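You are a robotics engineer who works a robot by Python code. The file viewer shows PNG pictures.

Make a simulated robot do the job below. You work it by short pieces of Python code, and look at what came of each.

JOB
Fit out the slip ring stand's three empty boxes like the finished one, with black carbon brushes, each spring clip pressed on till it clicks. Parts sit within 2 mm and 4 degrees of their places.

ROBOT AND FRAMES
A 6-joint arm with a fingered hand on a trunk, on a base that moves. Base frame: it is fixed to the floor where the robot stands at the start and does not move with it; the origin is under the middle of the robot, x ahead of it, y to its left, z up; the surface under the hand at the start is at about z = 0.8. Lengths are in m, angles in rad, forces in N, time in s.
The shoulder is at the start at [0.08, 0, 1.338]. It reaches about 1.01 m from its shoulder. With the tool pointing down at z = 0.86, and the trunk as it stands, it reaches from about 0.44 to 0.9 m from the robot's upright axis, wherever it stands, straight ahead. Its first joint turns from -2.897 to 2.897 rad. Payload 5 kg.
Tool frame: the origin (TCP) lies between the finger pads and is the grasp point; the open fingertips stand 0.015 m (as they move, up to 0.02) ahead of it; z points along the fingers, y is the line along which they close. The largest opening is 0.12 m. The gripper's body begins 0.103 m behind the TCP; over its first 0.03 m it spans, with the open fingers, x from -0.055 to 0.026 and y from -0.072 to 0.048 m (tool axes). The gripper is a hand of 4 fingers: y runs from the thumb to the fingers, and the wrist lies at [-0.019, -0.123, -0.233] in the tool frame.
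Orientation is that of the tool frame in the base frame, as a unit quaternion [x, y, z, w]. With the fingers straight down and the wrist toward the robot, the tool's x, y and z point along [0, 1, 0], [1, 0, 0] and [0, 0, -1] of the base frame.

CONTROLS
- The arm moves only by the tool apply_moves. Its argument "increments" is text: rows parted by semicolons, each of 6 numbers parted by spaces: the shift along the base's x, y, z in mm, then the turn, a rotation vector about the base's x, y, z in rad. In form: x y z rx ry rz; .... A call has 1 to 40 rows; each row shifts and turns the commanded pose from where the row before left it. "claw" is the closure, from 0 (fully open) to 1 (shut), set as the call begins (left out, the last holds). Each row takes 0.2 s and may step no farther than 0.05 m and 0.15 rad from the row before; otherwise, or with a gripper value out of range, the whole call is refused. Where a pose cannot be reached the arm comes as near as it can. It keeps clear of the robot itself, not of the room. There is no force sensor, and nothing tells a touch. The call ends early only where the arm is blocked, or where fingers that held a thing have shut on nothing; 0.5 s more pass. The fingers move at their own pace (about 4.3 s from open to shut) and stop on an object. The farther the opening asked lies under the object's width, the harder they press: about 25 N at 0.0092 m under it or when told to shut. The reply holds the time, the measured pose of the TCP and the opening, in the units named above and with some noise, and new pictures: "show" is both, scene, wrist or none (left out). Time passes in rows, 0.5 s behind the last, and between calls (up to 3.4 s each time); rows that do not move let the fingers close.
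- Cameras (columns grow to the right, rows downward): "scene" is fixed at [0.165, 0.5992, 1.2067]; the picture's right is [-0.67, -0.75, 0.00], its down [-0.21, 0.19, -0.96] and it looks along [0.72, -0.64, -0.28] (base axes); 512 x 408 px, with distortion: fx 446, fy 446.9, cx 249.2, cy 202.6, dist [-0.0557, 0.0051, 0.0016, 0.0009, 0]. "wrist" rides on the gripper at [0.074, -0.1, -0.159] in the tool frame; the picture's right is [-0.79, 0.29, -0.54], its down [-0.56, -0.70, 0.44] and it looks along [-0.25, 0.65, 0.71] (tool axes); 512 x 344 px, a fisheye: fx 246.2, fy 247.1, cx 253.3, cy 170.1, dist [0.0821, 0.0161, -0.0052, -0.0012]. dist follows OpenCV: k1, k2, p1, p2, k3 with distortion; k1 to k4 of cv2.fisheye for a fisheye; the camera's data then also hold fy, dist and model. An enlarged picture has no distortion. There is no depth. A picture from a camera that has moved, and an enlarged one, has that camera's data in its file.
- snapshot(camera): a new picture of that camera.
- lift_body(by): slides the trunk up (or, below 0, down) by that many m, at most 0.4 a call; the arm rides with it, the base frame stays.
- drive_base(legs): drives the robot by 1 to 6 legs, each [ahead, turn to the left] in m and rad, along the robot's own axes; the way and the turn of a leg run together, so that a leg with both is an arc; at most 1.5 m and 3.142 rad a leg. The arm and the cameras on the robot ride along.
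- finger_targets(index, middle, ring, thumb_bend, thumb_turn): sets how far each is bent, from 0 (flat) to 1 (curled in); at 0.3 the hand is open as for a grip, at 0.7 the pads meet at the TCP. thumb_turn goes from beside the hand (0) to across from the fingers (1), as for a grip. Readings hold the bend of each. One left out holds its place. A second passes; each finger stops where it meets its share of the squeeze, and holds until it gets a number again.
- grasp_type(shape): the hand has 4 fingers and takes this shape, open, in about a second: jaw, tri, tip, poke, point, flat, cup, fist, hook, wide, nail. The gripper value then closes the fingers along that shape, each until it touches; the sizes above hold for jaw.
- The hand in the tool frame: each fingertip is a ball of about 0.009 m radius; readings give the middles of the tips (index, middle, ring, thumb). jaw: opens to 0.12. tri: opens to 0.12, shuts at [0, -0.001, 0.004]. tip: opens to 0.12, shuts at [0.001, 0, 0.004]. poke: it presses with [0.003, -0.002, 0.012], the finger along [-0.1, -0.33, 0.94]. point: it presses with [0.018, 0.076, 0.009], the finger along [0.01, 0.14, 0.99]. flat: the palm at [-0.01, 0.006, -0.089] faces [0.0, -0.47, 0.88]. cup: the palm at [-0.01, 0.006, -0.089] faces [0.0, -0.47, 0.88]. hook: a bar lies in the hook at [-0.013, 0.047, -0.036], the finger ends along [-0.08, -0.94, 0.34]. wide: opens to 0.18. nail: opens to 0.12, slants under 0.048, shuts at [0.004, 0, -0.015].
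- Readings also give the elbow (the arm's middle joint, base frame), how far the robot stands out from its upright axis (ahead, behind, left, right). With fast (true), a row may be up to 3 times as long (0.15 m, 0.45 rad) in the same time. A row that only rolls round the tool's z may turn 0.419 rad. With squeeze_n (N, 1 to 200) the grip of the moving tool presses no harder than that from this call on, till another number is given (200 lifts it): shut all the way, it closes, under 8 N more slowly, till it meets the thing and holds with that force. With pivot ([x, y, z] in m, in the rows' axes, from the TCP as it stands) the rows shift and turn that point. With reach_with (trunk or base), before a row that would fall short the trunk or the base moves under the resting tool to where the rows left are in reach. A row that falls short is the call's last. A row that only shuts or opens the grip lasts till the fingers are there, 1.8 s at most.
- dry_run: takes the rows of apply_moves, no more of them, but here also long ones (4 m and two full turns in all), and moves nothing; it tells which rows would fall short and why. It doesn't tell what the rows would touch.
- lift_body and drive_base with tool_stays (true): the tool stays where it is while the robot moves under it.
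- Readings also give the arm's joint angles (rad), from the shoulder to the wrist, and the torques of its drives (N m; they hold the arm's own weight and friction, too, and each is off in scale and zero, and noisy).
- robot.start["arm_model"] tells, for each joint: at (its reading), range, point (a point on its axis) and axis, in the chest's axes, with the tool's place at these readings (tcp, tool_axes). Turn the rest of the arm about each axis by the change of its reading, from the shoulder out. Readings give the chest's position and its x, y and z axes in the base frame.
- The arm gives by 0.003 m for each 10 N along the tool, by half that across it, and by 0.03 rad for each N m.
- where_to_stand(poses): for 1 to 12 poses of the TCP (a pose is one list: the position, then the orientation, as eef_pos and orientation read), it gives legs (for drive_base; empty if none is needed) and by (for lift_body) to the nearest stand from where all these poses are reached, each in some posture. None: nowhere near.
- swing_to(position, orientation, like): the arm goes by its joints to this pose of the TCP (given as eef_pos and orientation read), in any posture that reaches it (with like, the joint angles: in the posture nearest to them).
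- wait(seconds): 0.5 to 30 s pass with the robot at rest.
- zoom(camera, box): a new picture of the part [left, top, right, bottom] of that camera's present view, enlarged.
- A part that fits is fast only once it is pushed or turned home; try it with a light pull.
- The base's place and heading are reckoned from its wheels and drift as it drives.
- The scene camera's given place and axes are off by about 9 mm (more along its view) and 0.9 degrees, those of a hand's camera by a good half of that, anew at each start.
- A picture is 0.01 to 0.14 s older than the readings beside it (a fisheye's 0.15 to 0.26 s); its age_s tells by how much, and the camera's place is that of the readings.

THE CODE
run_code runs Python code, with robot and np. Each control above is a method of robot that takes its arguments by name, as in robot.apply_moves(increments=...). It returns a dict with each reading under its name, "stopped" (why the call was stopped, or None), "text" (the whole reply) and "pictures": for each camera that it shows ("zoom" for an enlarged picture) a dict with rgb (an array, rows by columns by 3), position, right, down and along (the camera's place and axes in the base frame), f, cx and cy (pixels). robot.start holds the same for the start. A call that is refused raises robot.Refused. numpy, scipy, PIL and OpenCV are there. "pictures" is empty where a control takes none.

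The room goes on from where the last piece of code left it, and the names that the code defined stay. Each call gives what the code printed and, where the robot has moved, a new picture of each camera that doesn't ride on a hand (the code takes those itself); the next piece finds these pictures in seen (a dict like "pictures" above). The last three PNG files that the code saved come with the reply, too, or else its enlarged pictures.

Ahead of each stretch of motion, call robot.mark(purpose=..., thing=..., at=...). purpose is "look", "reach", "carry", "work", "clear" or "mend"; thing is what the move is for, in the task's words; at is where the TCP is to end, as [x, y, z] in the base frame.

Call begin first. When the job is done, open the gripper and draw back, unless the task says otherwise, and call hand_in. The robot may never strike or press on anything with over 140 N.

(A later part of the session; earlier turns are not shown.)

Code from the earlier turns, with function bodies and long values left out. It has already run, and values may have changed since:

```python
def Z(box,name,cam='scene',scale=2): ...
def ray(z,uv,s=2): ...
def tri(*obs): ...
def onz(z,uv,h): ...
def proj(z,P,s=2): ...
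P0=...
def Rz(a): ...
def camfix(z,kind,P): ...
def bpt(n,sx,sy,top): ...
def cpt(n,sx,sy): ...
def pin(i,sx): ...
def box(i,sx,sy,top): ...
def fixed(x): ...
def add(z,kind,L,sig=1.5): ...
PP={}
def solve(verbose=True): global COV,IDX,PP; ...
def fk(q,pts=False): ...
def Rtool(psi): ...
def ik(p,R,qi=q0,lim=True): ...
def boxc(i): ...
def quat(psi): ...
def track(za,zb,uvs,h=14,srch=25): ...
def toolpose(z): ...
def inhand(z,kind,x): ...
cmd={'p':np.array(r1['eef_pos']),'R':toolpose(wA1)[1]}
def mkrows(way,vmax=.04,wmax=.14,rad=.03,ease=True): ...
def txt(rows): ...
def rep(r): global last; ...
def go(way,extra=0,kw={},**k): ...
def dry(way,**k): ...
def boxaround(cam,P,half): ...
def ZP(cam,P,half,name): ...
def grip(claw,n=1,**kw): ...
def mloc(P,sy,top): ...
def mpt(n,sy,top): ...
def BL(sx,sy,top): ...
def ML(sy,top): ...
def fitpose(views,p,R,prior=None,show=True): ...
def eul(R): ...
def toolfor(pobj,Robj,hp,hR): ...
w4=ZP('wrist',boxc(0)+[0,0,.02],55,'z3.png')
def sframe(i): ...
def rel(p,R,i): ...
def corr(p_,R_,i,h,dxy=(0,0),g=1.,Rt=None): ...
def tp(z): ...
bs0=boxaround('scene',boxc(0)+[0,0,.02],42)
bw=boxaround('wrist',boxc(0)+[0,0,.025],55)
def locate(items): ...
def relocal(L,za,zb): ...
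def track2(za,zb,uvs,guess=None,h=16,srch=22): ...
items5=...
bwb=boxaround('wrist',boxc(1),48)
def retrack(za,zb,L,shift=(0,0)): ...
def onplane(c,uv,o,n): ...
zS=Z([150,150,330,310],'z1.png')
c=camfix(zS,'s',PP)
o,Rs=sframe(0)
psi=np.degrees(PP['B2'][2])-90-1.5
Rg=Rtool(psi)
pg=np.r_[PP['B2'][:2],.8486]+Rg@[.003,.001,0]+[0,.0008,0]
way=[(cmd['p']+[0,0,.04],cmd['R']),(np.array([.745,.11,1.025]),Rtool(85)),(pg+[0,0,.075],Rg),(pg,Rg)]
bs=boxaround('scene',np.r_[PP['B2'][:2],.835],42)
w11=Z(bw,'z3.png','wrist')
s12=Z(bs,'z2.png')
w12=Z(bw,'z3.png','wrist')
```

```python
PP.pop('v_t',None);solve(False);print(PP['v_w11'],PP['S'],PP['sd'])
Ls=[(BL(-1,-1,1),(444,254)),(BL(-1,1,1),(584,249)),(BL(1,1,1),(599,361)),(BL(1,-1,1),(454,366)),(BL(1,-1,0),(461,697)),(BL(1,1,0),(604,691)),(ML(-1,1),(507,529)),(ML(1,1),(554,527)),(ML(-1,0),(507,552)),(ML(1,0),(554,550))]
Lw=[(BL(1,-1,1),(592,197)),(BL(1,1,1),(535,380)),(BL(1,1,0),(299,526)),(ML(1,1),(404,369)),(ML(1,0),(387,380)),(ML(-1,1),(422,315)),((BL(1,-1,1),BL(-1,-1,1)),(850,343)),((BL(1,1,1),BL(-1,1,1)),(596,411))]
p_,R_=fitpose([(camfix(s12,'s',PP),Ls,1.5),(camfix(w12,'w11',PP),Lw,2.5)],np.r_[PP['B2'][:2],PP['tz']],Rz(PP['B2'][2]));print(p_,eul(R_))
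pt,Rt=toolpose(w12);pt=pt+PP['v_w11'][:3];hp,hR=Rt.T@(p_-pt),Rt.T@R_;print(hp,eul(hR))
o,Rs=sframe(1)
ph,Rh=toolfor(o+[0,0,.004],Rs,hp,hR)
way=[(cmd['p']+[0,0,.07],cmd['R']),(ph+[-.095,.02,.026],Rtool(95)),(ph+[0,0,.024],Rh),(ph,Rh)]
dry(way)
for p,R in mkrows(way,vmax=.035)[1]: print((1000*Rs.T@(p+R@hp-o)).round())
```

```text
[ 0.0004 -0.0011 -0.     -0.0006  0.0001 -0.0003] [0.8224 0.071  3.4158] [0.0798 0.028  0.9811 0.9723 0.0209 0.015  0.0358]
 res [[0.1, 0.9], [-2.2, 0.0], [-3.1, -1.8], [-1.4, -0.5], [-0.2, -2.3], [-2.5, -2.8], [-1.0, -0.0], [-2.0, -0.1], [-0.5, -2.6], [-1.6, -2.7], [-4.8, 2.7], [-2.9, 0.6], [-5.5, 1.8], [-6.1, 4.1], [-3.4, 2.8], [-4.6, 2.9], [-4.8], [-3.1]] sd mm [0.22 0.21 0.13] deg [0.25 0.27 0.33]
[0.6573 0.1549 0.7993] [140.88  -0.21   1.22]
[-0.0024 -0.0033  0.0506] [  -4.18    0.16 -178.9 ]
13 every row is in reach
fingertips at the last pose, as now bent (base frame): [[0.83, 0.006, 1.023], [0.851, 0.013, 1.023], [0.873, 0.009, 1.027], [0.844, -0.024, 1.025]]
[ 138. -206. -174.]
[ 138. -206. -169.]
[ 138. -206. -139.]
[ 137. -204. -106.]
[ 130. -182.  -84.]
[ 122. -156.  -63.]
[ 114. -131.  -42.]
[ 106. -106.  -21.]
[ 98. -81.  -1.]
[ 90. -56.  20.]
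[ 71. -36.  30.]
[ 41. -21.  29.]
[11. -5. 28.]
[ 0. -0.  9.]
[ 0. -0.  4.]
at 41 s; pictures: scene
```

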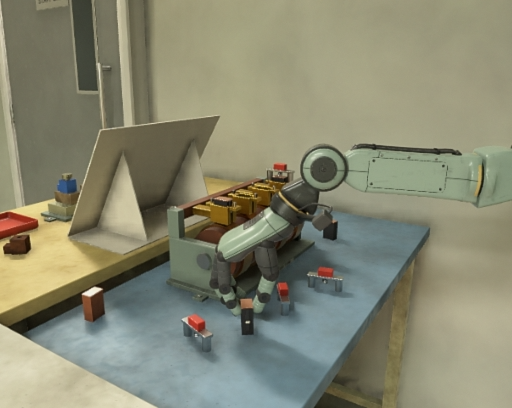

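```python
robot.mark(purpose='carry',thing='black carbon brush',at=(ph-[0,0,.034]).tolist())
r=go(way,vmax=.035)
bs1=boxaround('scene',boxc(1)+[0,0,.02],40)
s13=Z(bs1,'z1.png');w13=Z(bw,'z2.png','wrist');w13b=Z(bwb,'z3.png','wrist');tp(w13)
```

```text
t 43.7 stop None pos [0.8409, -0.0037, 1.0265] err mm [-0.2  0.3 -0.5] rot deg [ 0.05 -0.14 -0.16] w 0.013
  tips [[0.0077, 0.013, 0.0051], [-0.0155, 0.015, 0.0048], [-0.0347, 0.0066, 0.0011], [0.0, -0.02, 0.0031]] bend [0.67, 0.66, 0.7, 0.63, 1.0]
  q [-0.424, 0.696, 0.0, 1.093, 0.681, -1.777, -1.484] tq [1.29, 26.31, 0.68, 7.78, 1.37, -0.13, 0.47] chest [0.1836, -0.1907, 1.5089]
z1.png {'f': 2850.4, 'cx': 283.1, 'cy': 310.7} (410, 512, 3)
z2.png {'f': 1047.3, 'cx': 346.9, 'cy': -46.6} (512, 512, 3)
z3.png {'f': 978.1, 'cx': 526.6, 'cy': -316.8} (512, 512, 3)
  cam-tool [ 0.8416 -0.005   1.0262] err [ 0.6 -0.9 -0.7] [ 0.03 -0.09 -0.18]
at 44 s; pictures: scene, z1.png, z2.png, z3.png
```

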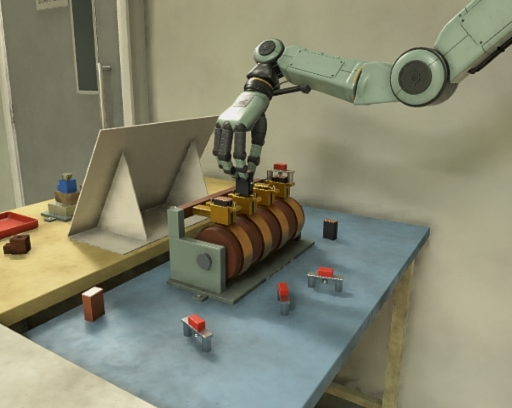

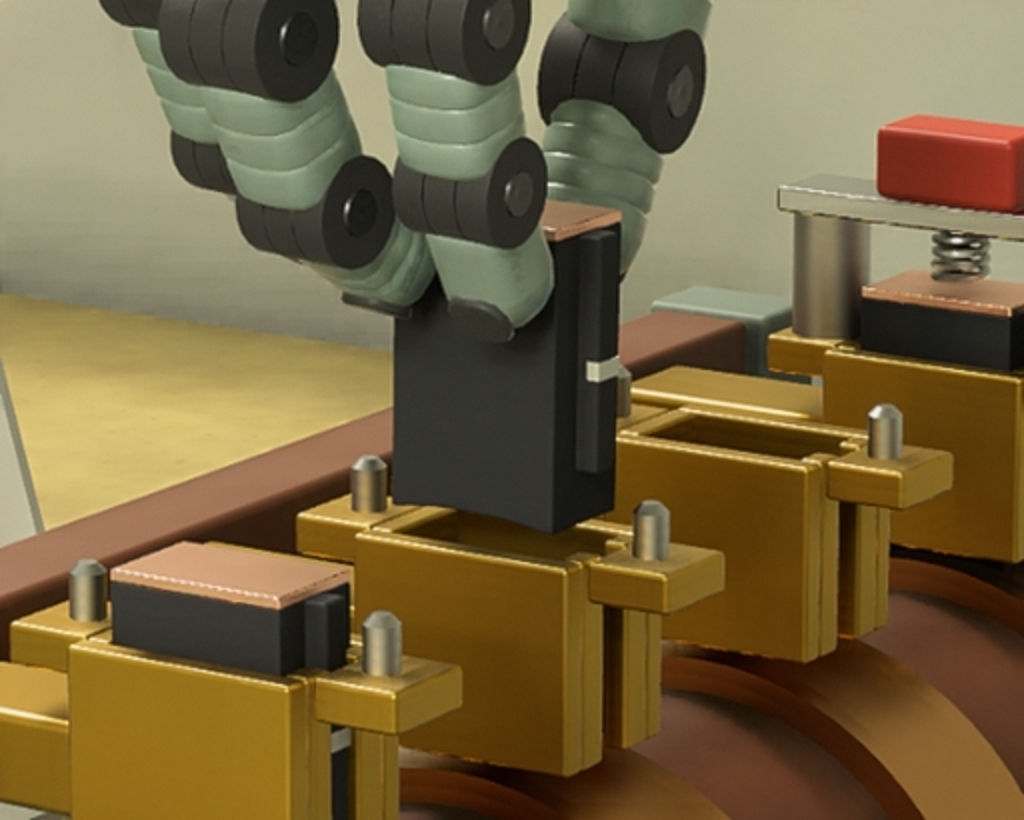

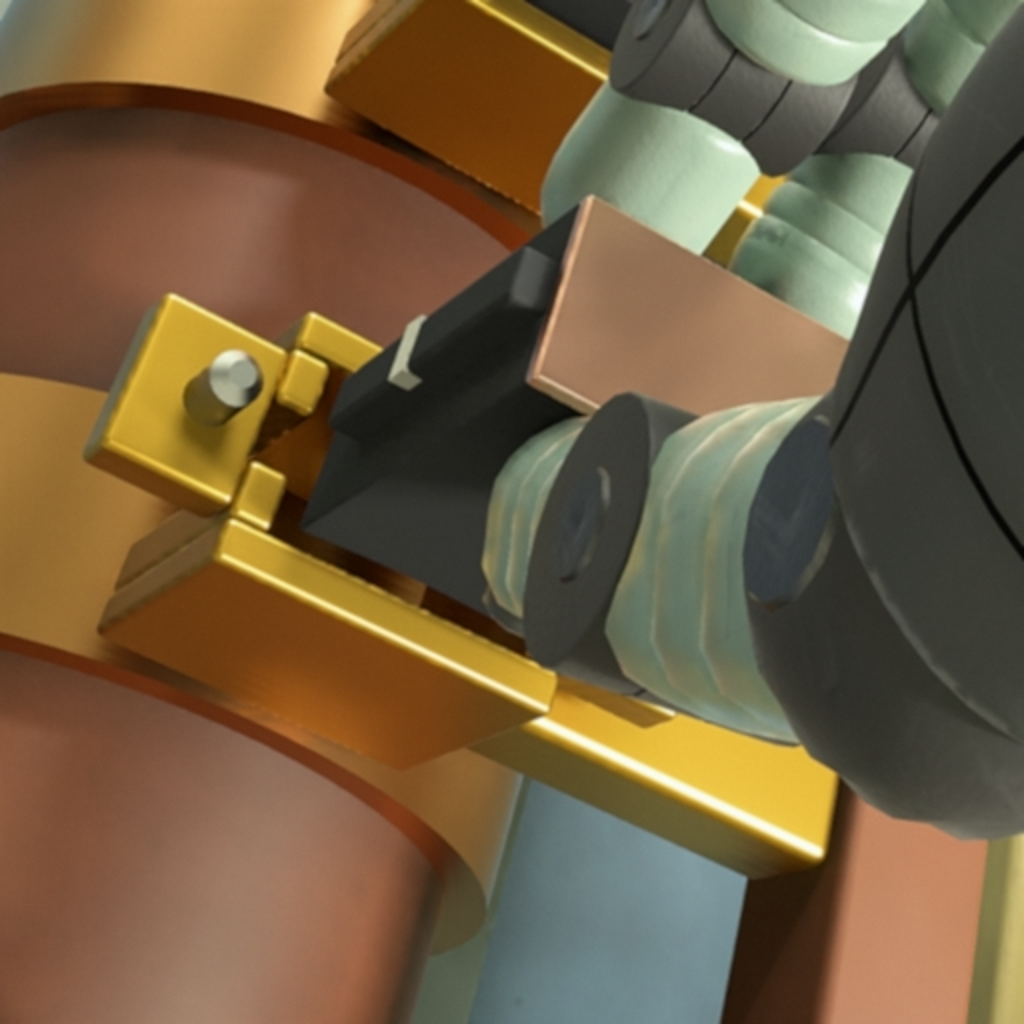

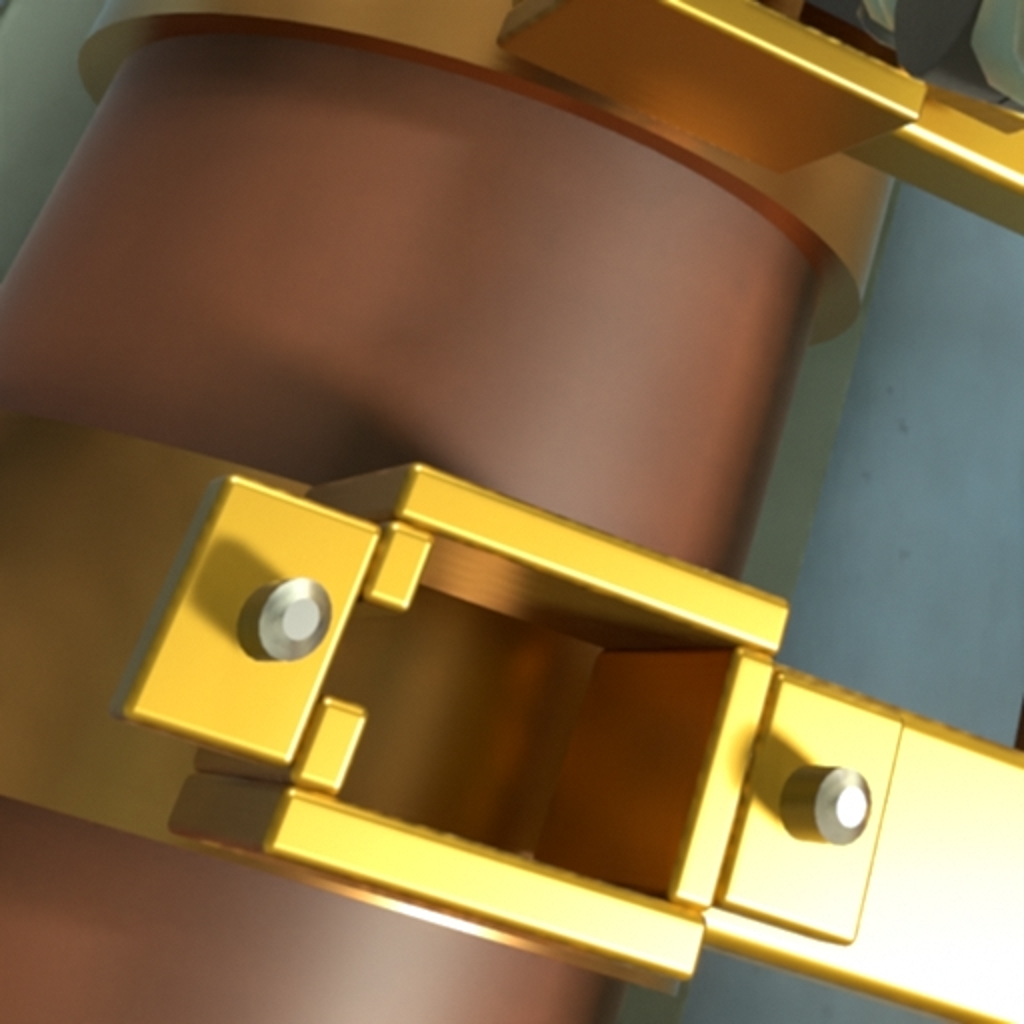

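```python
def standpts(i): return ([(pin(i,1),1.5),(box(i,1,-1,1),3),(box(i,1,1,1),3),(box(i,-1,1,1),3),(box(i,1,1,0),3),(box(i,-1,1,0),3)],[(pin(i+1,1),1.5),(pin(i+1,-1),1.5),(box(i+1,1,-1,1),3),(box(i+1,-1,-1,1),3),(box(i+1,1,1,1),3),(box(i+1,-1,1,1),3)])
def autolocate(i,za,zb,use=None,thr=.8):
    items=[]
    for k,((z0,L0),z,F) in enumerate(zip(items5,(za,zb),standpts(i))):
        if z is None: continue
        c=camfix(z,'w',PP);g=[proj(c,f(PP))[0] for f,s in F]
        ok=[j for j in range(6) if 10<g[j][0]<1014 and 10<g[j][1]<1014 and (use is None or j in use[k])]
        t=track2(z0,z,[L0[j][1] for j in ok],[g[j] for j in ok],srch=35,h=20)
        items.append((z,[(F[j][0],x[0],F[j][1]) for j,x in zip(ok,t) if x[1]>thr]));print([(j,x[0].round().tolist(),round(x[1],2)) for j,x in zip(ok,t)])
    locate(items);return items
it13=autolocate(1,w13,w13b)
Ls=[(BL(1,1,1),(621,211)),(BL(1,-1,1),(554,230)),(BL(1,-1,0),(552,534)),(BL(1,1,0),(615,510)),(BL(-1,-1,0),(393,502)),(ML(-1,1),(598,364)),(ML(-1,0),(598,381)),(ML(1,1),(620,357)),(ML(1,0),(620,374)),((BL(-1,-1,1),BL(-1,-1,0)),(394,330))]
Lw=[(BL(1,-1,1),(591,195)),(BL(1,1,1),(534,375)),(BL(1,1,0),(300,527)),(ML(1,1),(404,369)),(ML(1,0),(387,380)),(ML(-1,1),(422,315)),((BL(1,-1,1),BL(-1,-1,1)),(850,340)),((BL(1,1,1),BL(-1,1,1)),(596,406))]
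print(proj(camfix(s13,'s',PP),np.array([pin(1,-1)(PP),pin(1,1)(PP)])))
p_,R_=fitpose([(camfix(s13,'s',PP),Ls,1.5),(camfix(w13,'t',PP),Lw,2)],boxc(1),Rs);rel(p_,R_,1)
```

```text
[(0, [239.0, 374.0], 0.89), (1, [303.0, 329.0], 0.38), (2, [219.0, 557.0], 0.99), (3, [551.0, 714.0], 0.97), (4, [97.0, 632.0], 0.98), (5, [406.0, 769.0], 0.92)]
[(0, [302.0, 618.0], 0.98), (1, [851.0, 807.0], 0.98), (2, [415.0, 460.0], 0.98), (3, [790.0, 601.0], 0.98), (4, [269.0, 849.0], 0.99), (5, [692.0, 978.0], 0.98)]
 view [ 0.3  0.9 -0.6  0.1  0.3  0. ] [[2.7, 0.4], [-1.5, -1.1], [-0.1, -0.6], [-0.9, 0.7], [-2.8, 1.7], [-1.4, 0.6], [-0.2, -1.7], [2.6, 1.9], [2.1, 0.7], [-2.1, 0.6], [1.1, -1.6]]
[[368.6723 457.1993]
 [651.3259 502.7639]]
 res [[-1.1, -1.1], [1.9, 0.7], [-0.6, -1.0], [-0.5, -2.5], [0.2, 1.5], [-0.2, -0.7], [-0.6, 0.9], [-1.8, -1.1], [-2.2, 0.4], [0.3], [-0.8, -0.9], [-0.1, -0.5], [-0.9, 0.1], [-2.4, 0.5], [0.5, -0.3], [-0.6, -0.5], [-0.9], [-1.4]] sd mm [0.15 0.18 0.1 ] deg [0.21 0.21 0.35]
  rel mm [-1.05  0.39  4.04] ypr [-0.61  0.81  0.08]
at 44 s; pictures: none, as the robot has not moved
```

```python
r=go([corr(p_,R_,1,.0006,g=.7)],vmax=.006)
s14=Z(bs1,'z1.png');w14=Z(bw,'z2.png','wrist');w14b=robot.zoom(camera='wrist',box=bwb)['pictures']['zoom'];tp(w14)
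autolocate(1,w14,w14b)
Ls14=retrack(s13,s14,Ls,(4,16));print([(x[0]-l[1]).round(1) for x,l in zip(track2(w13,w14,[l[1] for l in Lw[:6]]),Lw)])
p_,R_=fitpose([(camfix(s14,'s',PP),Ls14,1.5),(camfix(w14,'t',PP),Lw,2)],boxc(1),Rs);rel(p_,R_,1)
```

```text
t 44.3 stop None pos [0.8415, -0.005, 1.0232] err mm [ 1.1 -1.1 -0.3] rot deg [ 0.07 -0.02 -0.12] w 0.0125
  tips [[0.0077, 0.013, 0.0051], [-0.0133, 0.0148, 0.0039], [-0.0347, 0.0066, 0.0011], [0.0002, -0.0198, 0.0044]] bend [0.67, 0.66, 0.7, 0.63, 1.0]
  q [-0.424, 0.702, 0.0, 1.073, 0.682, -1.778, -1.491] tq [1.79, 27.25, 0.52, 8.09, 1.5, -0.27, 0.49] chest [0.1839, -0.1907, 1.5089]
z1.png {'f': 2850.4, 'cx': 283.1, 'cy': 310.7} (410, 512, 3)
z2.png {'f': 1047.3, 'cx': 346.9, 'cy': -46.6} (512, 512, 3)
  cam-tool [ 0.8408 -0.0055  1.0229] err [ 0.3 -1.6 -0.6] [ 0.08  0.04 -0.11]
[(0, [263.0, 379.0], 0.88), (1, [327.0, 335.0], 0.39), (2, [241.0, 563.0], 0.99), (3, [573.0, 722.0], 0.96), (4, [119.0, 637.0], 0.98), (5, [429.0, 776.0], 0.89)]
[(0, [321.0, 626.0], 0.97), (1, [872.0, 821.0], 0.99), (2, [435.0, 468.0], 0.98), (3, [810.0, 612.0], 0.98), (4, [288.0, 858.0], 0.99), (5, [711.0, 992.0], 0.99)]
 view [-0.5  1.5  0.8 -0.6 -0.8 -0. ] [[1.3, 0.4], [-1.8, -1.1], [0.7, -0.4], [-0.8, 2.9], [-3.0, 4.1], [-2.2, -0.8], [0.9, -1.6], [2.2, 1.4], [3.1, 1.1], [-2.9, 0.8], [2.3, 0.1]]
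[array([-1. , -0.8]), array([-4.5, -1.2]), array([13.8,  2.8]), array([-1.6, -3.1]), array([-1.6, -3.3]), array([-1.2, -2.5])]
 res [[-5.5, -3.3], [-0.8, -0.6], [-2.9, -2.5], [-3.1, -1.2], [-4.2], [-4.1, -0.8], [-2.2, -0.9], [-0.8, 0.1], [-3.7, 0.8], [-0.7, -0.0], [-2.3, -0.1], [-0.8], [-1.5]] sd mm [0.22 0.24 0.17] deg [0.28 0.31 0.46]
  rel mm [ 0.73 -0.54  1.16] ypr [0.2  0.32 0.09]
at 44 s; pictures: scene, z1.png, z2.png
```

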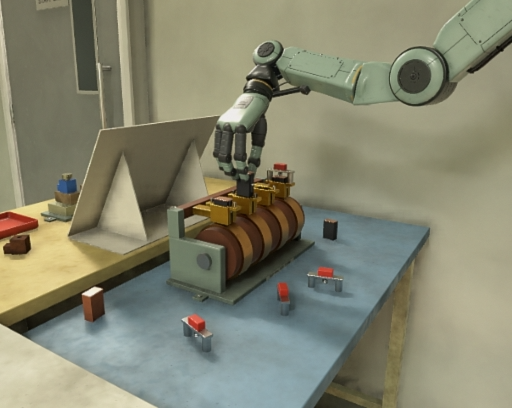

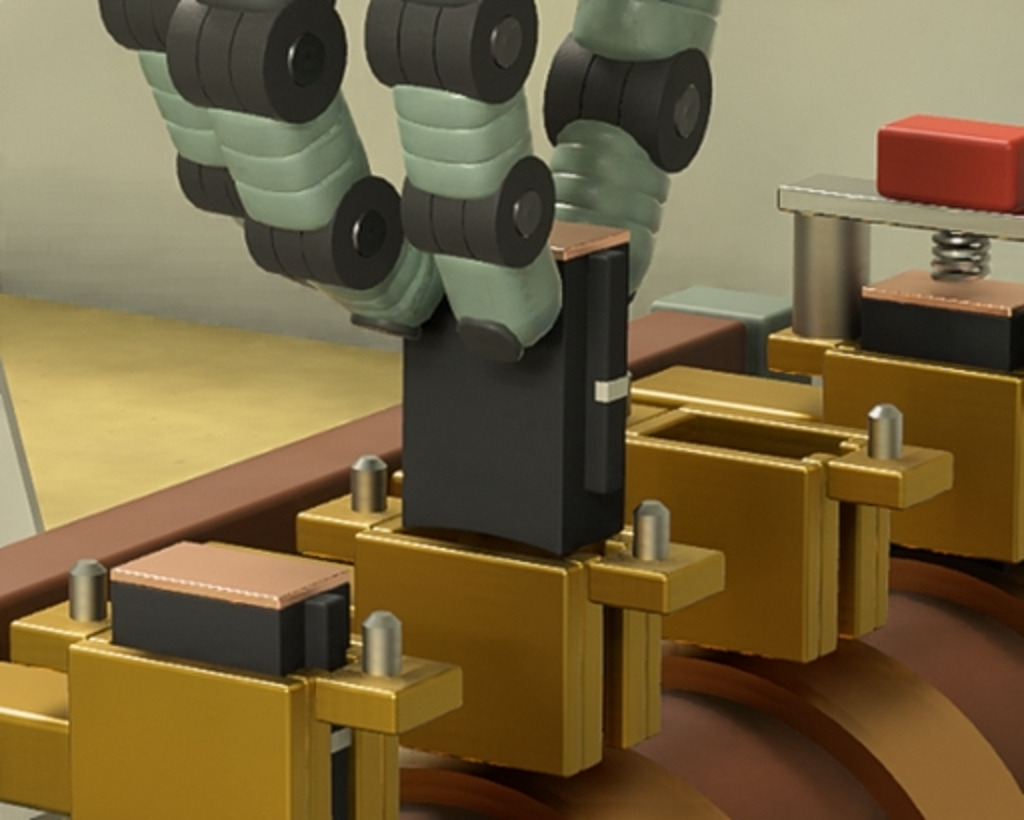

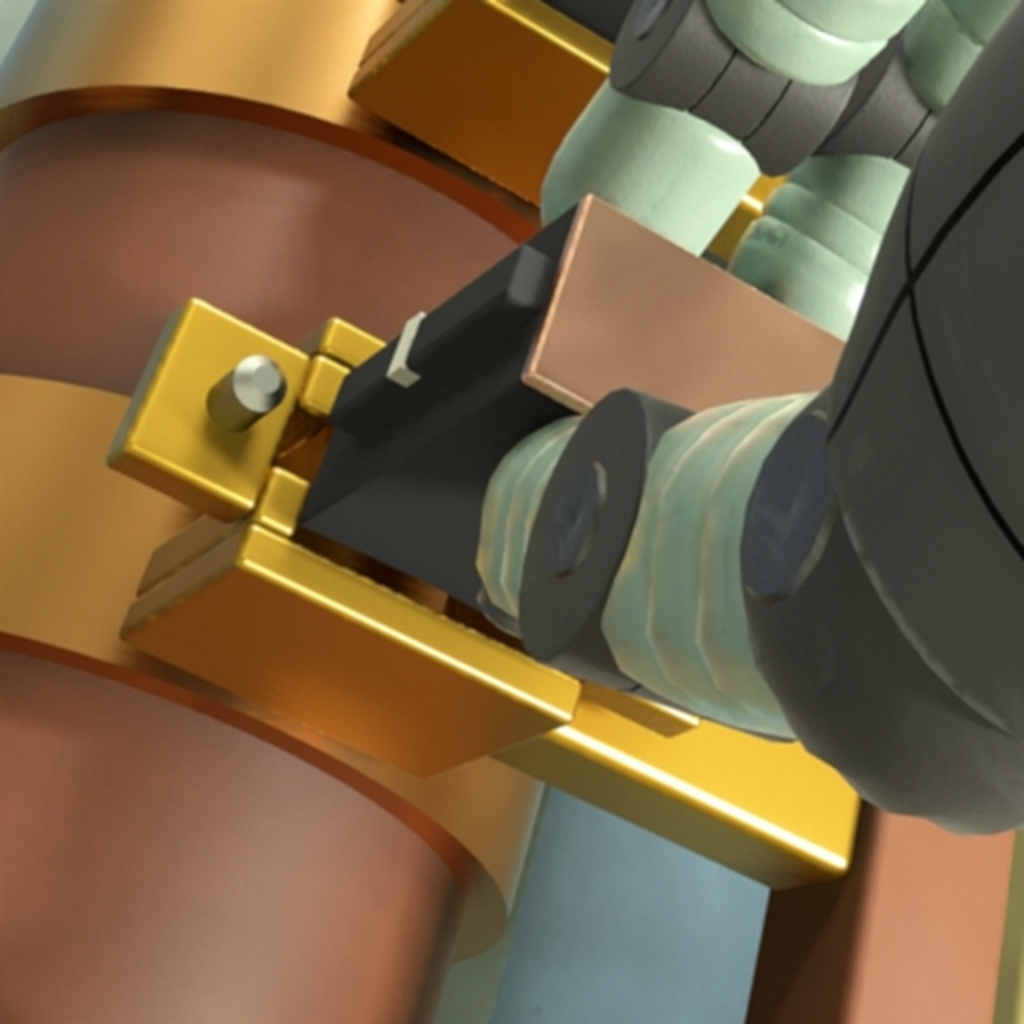

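```python
Ls=[(BL(1,1,1),(629,231)),(BL(1,-1,1),(563,251)),(BL(1,-1,0),(562,556)),(BL(1,1,0),(624,531)),(BL(-1,-1,0),(402,528)),(ML(-1,1),(607,384)),(ML(-1,0),(607,402)),(ML(1,1),(628,377)),(ML(1,0),(628,395)),((BL(-1,-1,1),BL(-1,-1,0)),(403,350))]
Lw=[(BL(1,-1,1),(590,194)),(BL(1,1,1),(529,374)),(BL(1,1,0),(298,524)),(ML(1,1),(402,366)),(ML(1,0),(385,377)),(ML(-1,1),(421,312)),((BL(1,-1,1),BL(-1,-1,1)),(842,341)),((BL(1,1,1),BL(-1,1,1)),(586,405))]
p_,R_=fitpose([(camfix(s14,'s',PP),Ls,1.5),(camfix(w14,'t',PP),Lw,2)],boxc(1),Rs);rel(p_,R_,1)
e=Rs.T@(p_-boxc(1))
def enter(e,g=.8):
    a=cmd['p']+Rs@[-g*e[0],-g*e[1],-max(.0003,e[2]*.6)]
    r=robot.apply_moves(increments=txt([np.r_[1000*(a-cmd['p']),0,0,0],[0,0,-2,0,0,0],[0,0,-3.5,0,0,0]]));cmd['p']=a-[0,0,.0055];rep(r)
if np.abs(e[:2]).max()<.001:
    enter(e);s15=Z(bs1,'z1.png');w15=Z(bw,'z2.png','wrist');tp(w15)
```

```text
res [[-3.9, -1.0], [-1.1, -0.4], [-0.9, -2.1], [-0.6, -2.5], [-0.3, -0.4], [-1.7, -0.8], [-1.8, -0.1], [-2.5, -1.2], [-2.6, -0.6], [-2.2], [-5.4, 0.3], [-1.3, -0.2], [-5.1, -1.4], [-6.0, 1.3], [-3.1, 0.2], [-5.0, 0.5], [-0.5], [-0.1]] sd mm [0.16 0.18 0.1 ] deg [0.22 0.22 0.37]
  rel mm [ 1.39 -0.72  0.73] ypr [-0.17 -0.21 -0.2 ]
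at 44 s; pictures: none, as the robot has not moved
```

```python
s15=Z(bs1,'z1.png');w15=Z(bw,'z2.png','wrist');w15b=robot.zoom(camera='wrist',box=bwb)['pictures']['zoom'];tp(w15)
autolocate(1,w15,w15b)
print([(x[0]-l[1]).round(1) for x,l in zip(track2(s14,s15,[l[1] for l in Ls]),Ls)])
print([(x[0]-l[1]).round(1) for x,l in zip(track2(w14,w15,[l[1] for l in Lw[:6]]),Lw)])
p_,R_=fitpose([(camfix(s15,'s',PP),retrack(s14,s15,Ls),1.5),(camfix(w15,'t',PP),Lw,2)],boxc(1),Rs);rel(p_,R_,1)
```

```text
z1.png {'f': 2850.4, 'cx': 283.1, 'cy': 310.7} (410, 512, 3)
z2.png {'f': 1047.3, 'cx': 346.9, 'cy': -46.6} (512, 512, 3)
  cam-tool [ 0.8408 -0.0055  1.0229] err [ 0.3 -1.6 -0.6] [ 0.08  0.04 -0.11]
[(0, [263.0, 379.0], 0.88), (1, [327.0, 335.0], 0.39), (2, [241.0, 563.0], 0.99), (3, [573.0, 722.0], 0.97), (4, [119.0, 637.0], 0.98), (5, [429.0, 776.0], 0.89)]
[(0, [321.0, 626.0], 0.97), (1, [872.0, 821.0], 0.99), (2, [435.0, 468.0], 0.98), (3, [810.0, 612.0], 0.98), (4, [288.0, 858.0], 0.99), (5, [711.0, 992.0], 0.99)]
 view [-0.5  1.5  0.8 -0.6 -0.8 -0. ] [[1.3, 0.4], [-1.8, -1.1], [0.7, -0.4], [-0.8, 3.0], [-3.0, 4.1], [-2.2, -0.8], [0.9, -1.6], [2.2, 1.4], [3.1, 1.1], [-2.9, 0.8], [2.3, 0.1]]
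[array([0., 0.]), array([0., 0.]), array([-0., -0.]), array([-0., -0.]), array([ 0., -0.]), array([ 0., -0.]), array([0., 0.]), array([-0., -0.]), array([-0.,  0.]), array([-0.,  0.])]
[array([-0.,  0.]), array([-0., -0.]), array([-0., -0.]), array([ 0., -0.]), array([ 0., -0.]), array([0., 0.])]
 res [[-3.9, -1.1], [-1.1, -0.4], [-0.9, -2.1], [-0.6, -2.5], [-0.3, -0.4], [-1.7, -0.8], [-1.8, -0.2], [-2.5, -1.2], [-2.6, -0.6], [-2.2], [-5.4, 0.3], [-1.3, -0.2], [-5.1, -1.4], [-6.0, 1.3], [-3.1, 0.2], [-5.0, 0.5], [-0.5], [-0.1]] sd mm [0.16 0.18 0.1 ] deg [0.22 0.22 0.37]
  rel mm [ 1.39 -0.72  0.73] ypr [-0.17 -0.2  -0.2 ]
at 44 s; pictures: z1.png, z2.png
```

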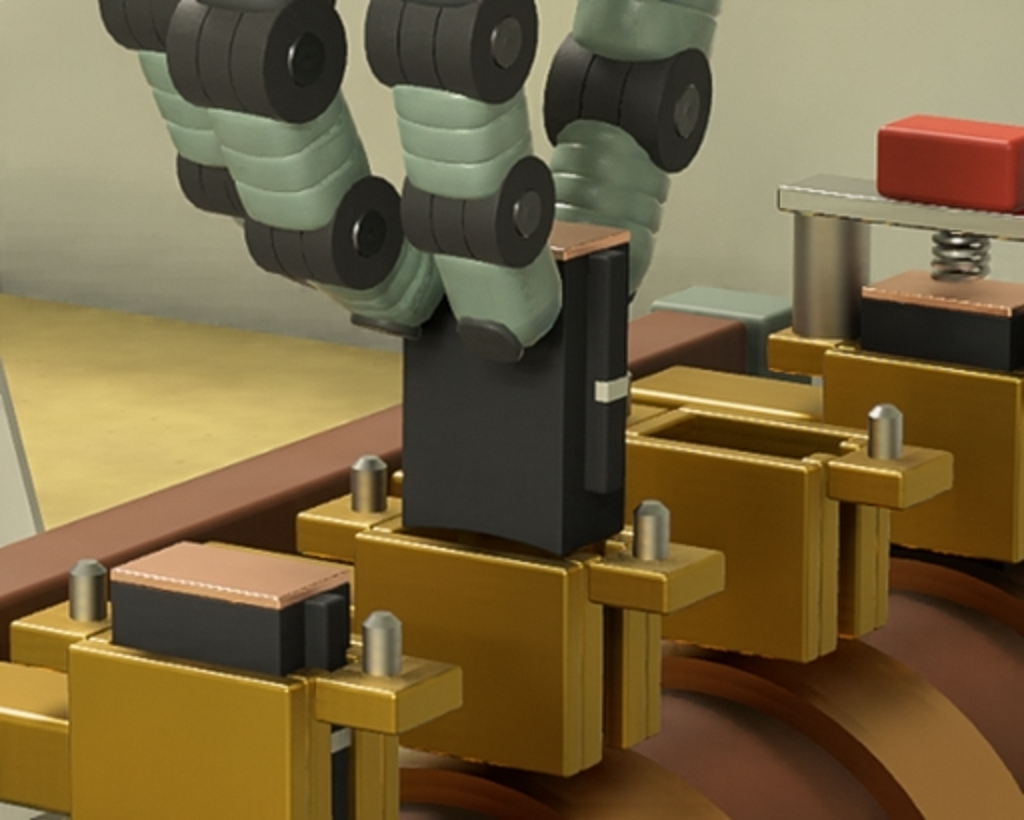

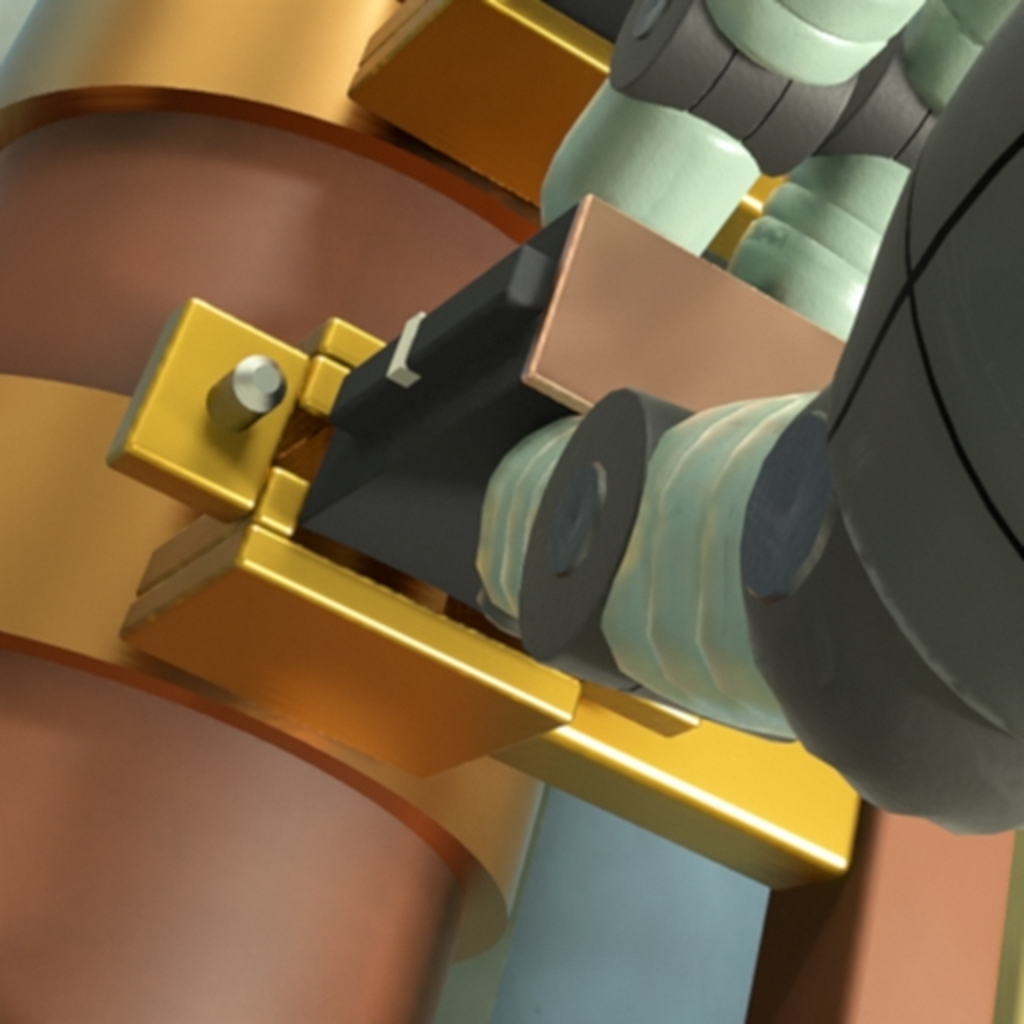

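```python
r=robot.wait(seconds=.5);rep(r)
s15=Z(bs1,'z1.png');w15=Z(bw,'z2.png','wrist');w15b=robot.zoom(camera='wrist',box=bwb)['pictures']['zoom'];tp(w15)
autolocate(1,w15,w15b)
print([(x[0]-l[1]).round(1) for x,l in zip(track2(s14,s15,[l[1] for l in Ls]),Ls)])
print([(x[0]-l[1]).round(1) for x,l in zip(track2(w14,w15,[l[1] for l in Lw[:6]]),Lw)])
p_,R_=fitpose([(camfix(s15,'s',PP),retrack(s14,s15,Ls),1.5),(camfix(w15,'t',PP),Lw,2)],boxc(1),Rs);rel(p_,R_,1)
```

```text
t 44.8 stop None pos [0.8416, -0.0051, 1.0237] err mm [ 1.2 -1.2  0.2] rot deg [ 0.08 -0.13 -0.13] w 0.0125
  tips [[0.0077, 0.013, 0.0051], [-0.0133, 0.0148, 0.0039], [-0.0347, 0.0066, 0.0011], [0.0002, -0.0198, 0.0044]] bend [0.67, 0.66, 0.7, 0.63, 1.0]
  q [-0.424, 0.702, 0.0, 1.073, 0.682, -1.78, -1.491] tq [1.56, 26.59, 0.69, 8.13, 1.46, -0.21, 0.47] chest [0.1837, -0.1908, 1.5089]
z1.png {'f': 2850.4, 'cx': 283.1, 'cy': 310.7} (410, 512, 3)
z2.png {'f': 1047.3, 'cx': 346.9, 'cy': -46.6} (512, 512, 3)
  cam-tool [ 0.8409 -0.0056  1.0234] err [ 0.5 -1.7 -0.2] [ 0.09 -0.02 -0.13]
[(0, [265.0, 380.0], 0.87), (1, [330.0, 335.0], 0.38), (2, [245.0, 564.0], 0.99), (3, [578.0, 723.0], 0.95), (4, [123.0, 639.0], 0.99), (5, [433.0, 779.0], 0.89)]
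[(0, [326.0, 629.0], 0.98), (1, [879.0, 824.0], 0.97), (2, [440.0, 470.0], 0.98), (3, [817.0, 614.0], 0.98), (4, [293.0, 862.0], 0.98), (5, [719.0, 997.0], 0.98)]
 view [-0.9  1.5 -0.3  0.1  0.5 -0.7] [[3.2, 0.2], [-1.6, -1.0], [0.9, -0.5], [-1.0, 1.8], [-3.0, 2.7], [-1.8, 0.1], [-0.1, -1.7], [2.5, 1.7], [2.1, 1.4], [-2.4, 0.6], [1.1, -1.1]]
[array([-0.8, -3.2]), array([-0.4, -3.7]), array([-0.2, -0.1]), array([-0.6, -0.5]), array([ 0.1, -0. ]), array([-0.5, -3.6]), array([-0.7, -3.5]), array([-0.6, -0.9]), array([-0.9, -0.7]), array([-0.7, -3.6])]
[array([0. , 0.1]), array([ 0.1, -0.1]), array([3.5, 0.9]), array([ 0. , -0.1]), array([-0. , -0.1]), array([-0., -0.])]
 res [[-0.9, 1.5], [0.8, 1.7], [-0.7, -3.2], [0.6, -2.2], [0.2, -2.0], [-0.3, 1.7], [-0.2, 2.3], [-0.8, -1.1], [-0.7, -0.6], [0.0], [-0.6, 0.7], [1.9, 0.9], [-1.6, -2.5], [-2.4, 0.9], [0.6, -0.3], [-0.9, 0.0], [0.3], [0.2]] sd mm [0.16 0.19 0.11] deg [0.23 0.23 0.35]
  rel mm [ 1.53 -0.74  0.92] ypr [-0.54 -0.15 -0.62]
at 45 s; pictures: scene, z1.png, z2.png
```

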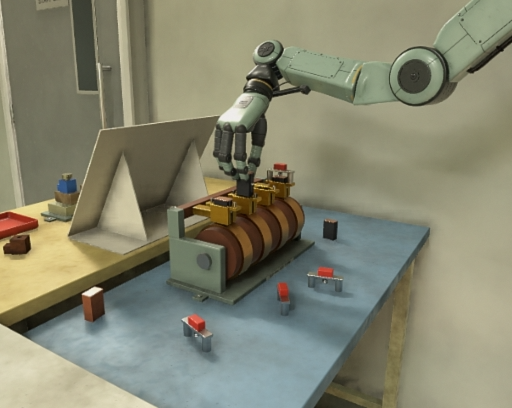

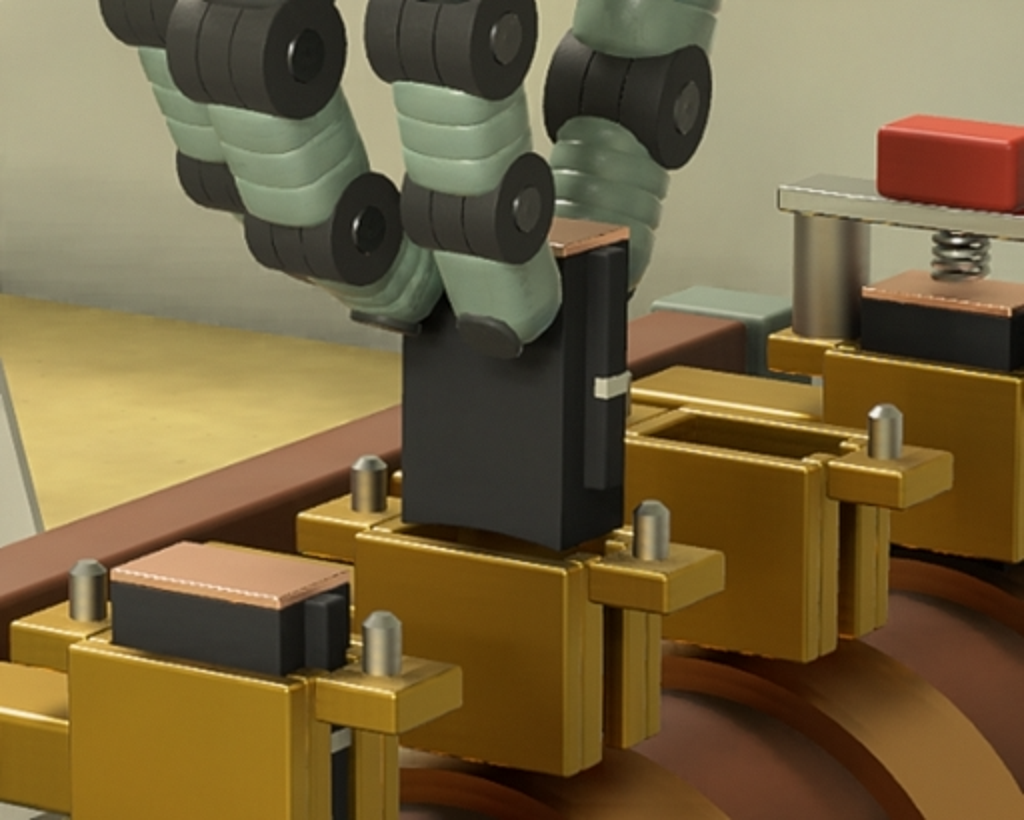

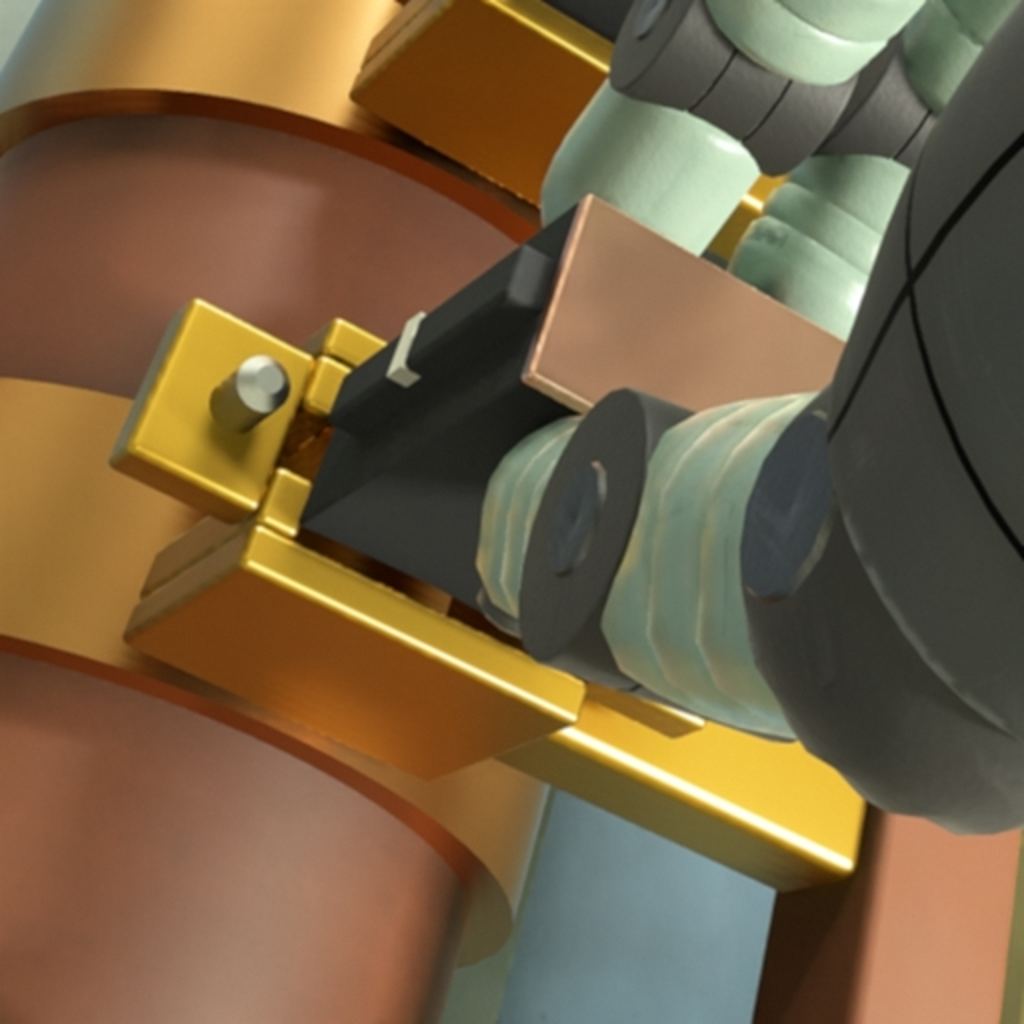

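```python
def enter(e,g=.9,dz=.0002):
    a=cmd['p']+Rs@[-g*e[0],-g*e[1],-dz]
    r=robot.apply_moves(increments=txt([np.r_[1000*(a-cmd['p']),0,0,0],[0,0,-.8,0,0,0],[0,0,-2,0,0,0],[0,0,-2.7,0,0,0]]));cmd['p']=a-[0,0,.0055];rep(r)
enter(Rs.T@(p_-boxc(1)))
s16=Z(bs1,'z1.png');w16=Z(bw,'z2.png','wrist');tp(w16)
```

```text
t 46.0 stop None pos [0.8419, -0.0056, 1.0164] err mm [-0.  -1.4 -1.4] rot deg [ 0.07 -0.02 -0.12] w 0.0124
  tips [[0.0077, 0.013, 0.0051], [-0.0133, 0.0148, 0.0039], [-0.0347, 0.0066, 0.0011], [0.0002, -0.0198, 0.0044]] bend [0.67, 0.66, 0.7, 0.63, 1.0]
  q [-0.422, 0.709, 0.0, 1.044, 0.679, -1.765, -1.506] tq [2.29, 27.26, 0.84, 7.73, 1.28, -0.14, 0.41] chest [0.1836, -0.1907, 1.5089]
z1.png {'f': 2850.4, 'cx': 283.1, 'cy': 310.7} (410, 512, 3)
z2.png {'f': 1047.3, 'cx': 346.9, 'cy': -46.6} (512, 512, 3)
  cam-tool [ 0.8439 -0.0059  1.0168] err [ 2.  -1.8 -1.1] [ 0.02 -0.03 -0.04]
at 46 s; pictures: scene, z1.png, z2.png
```

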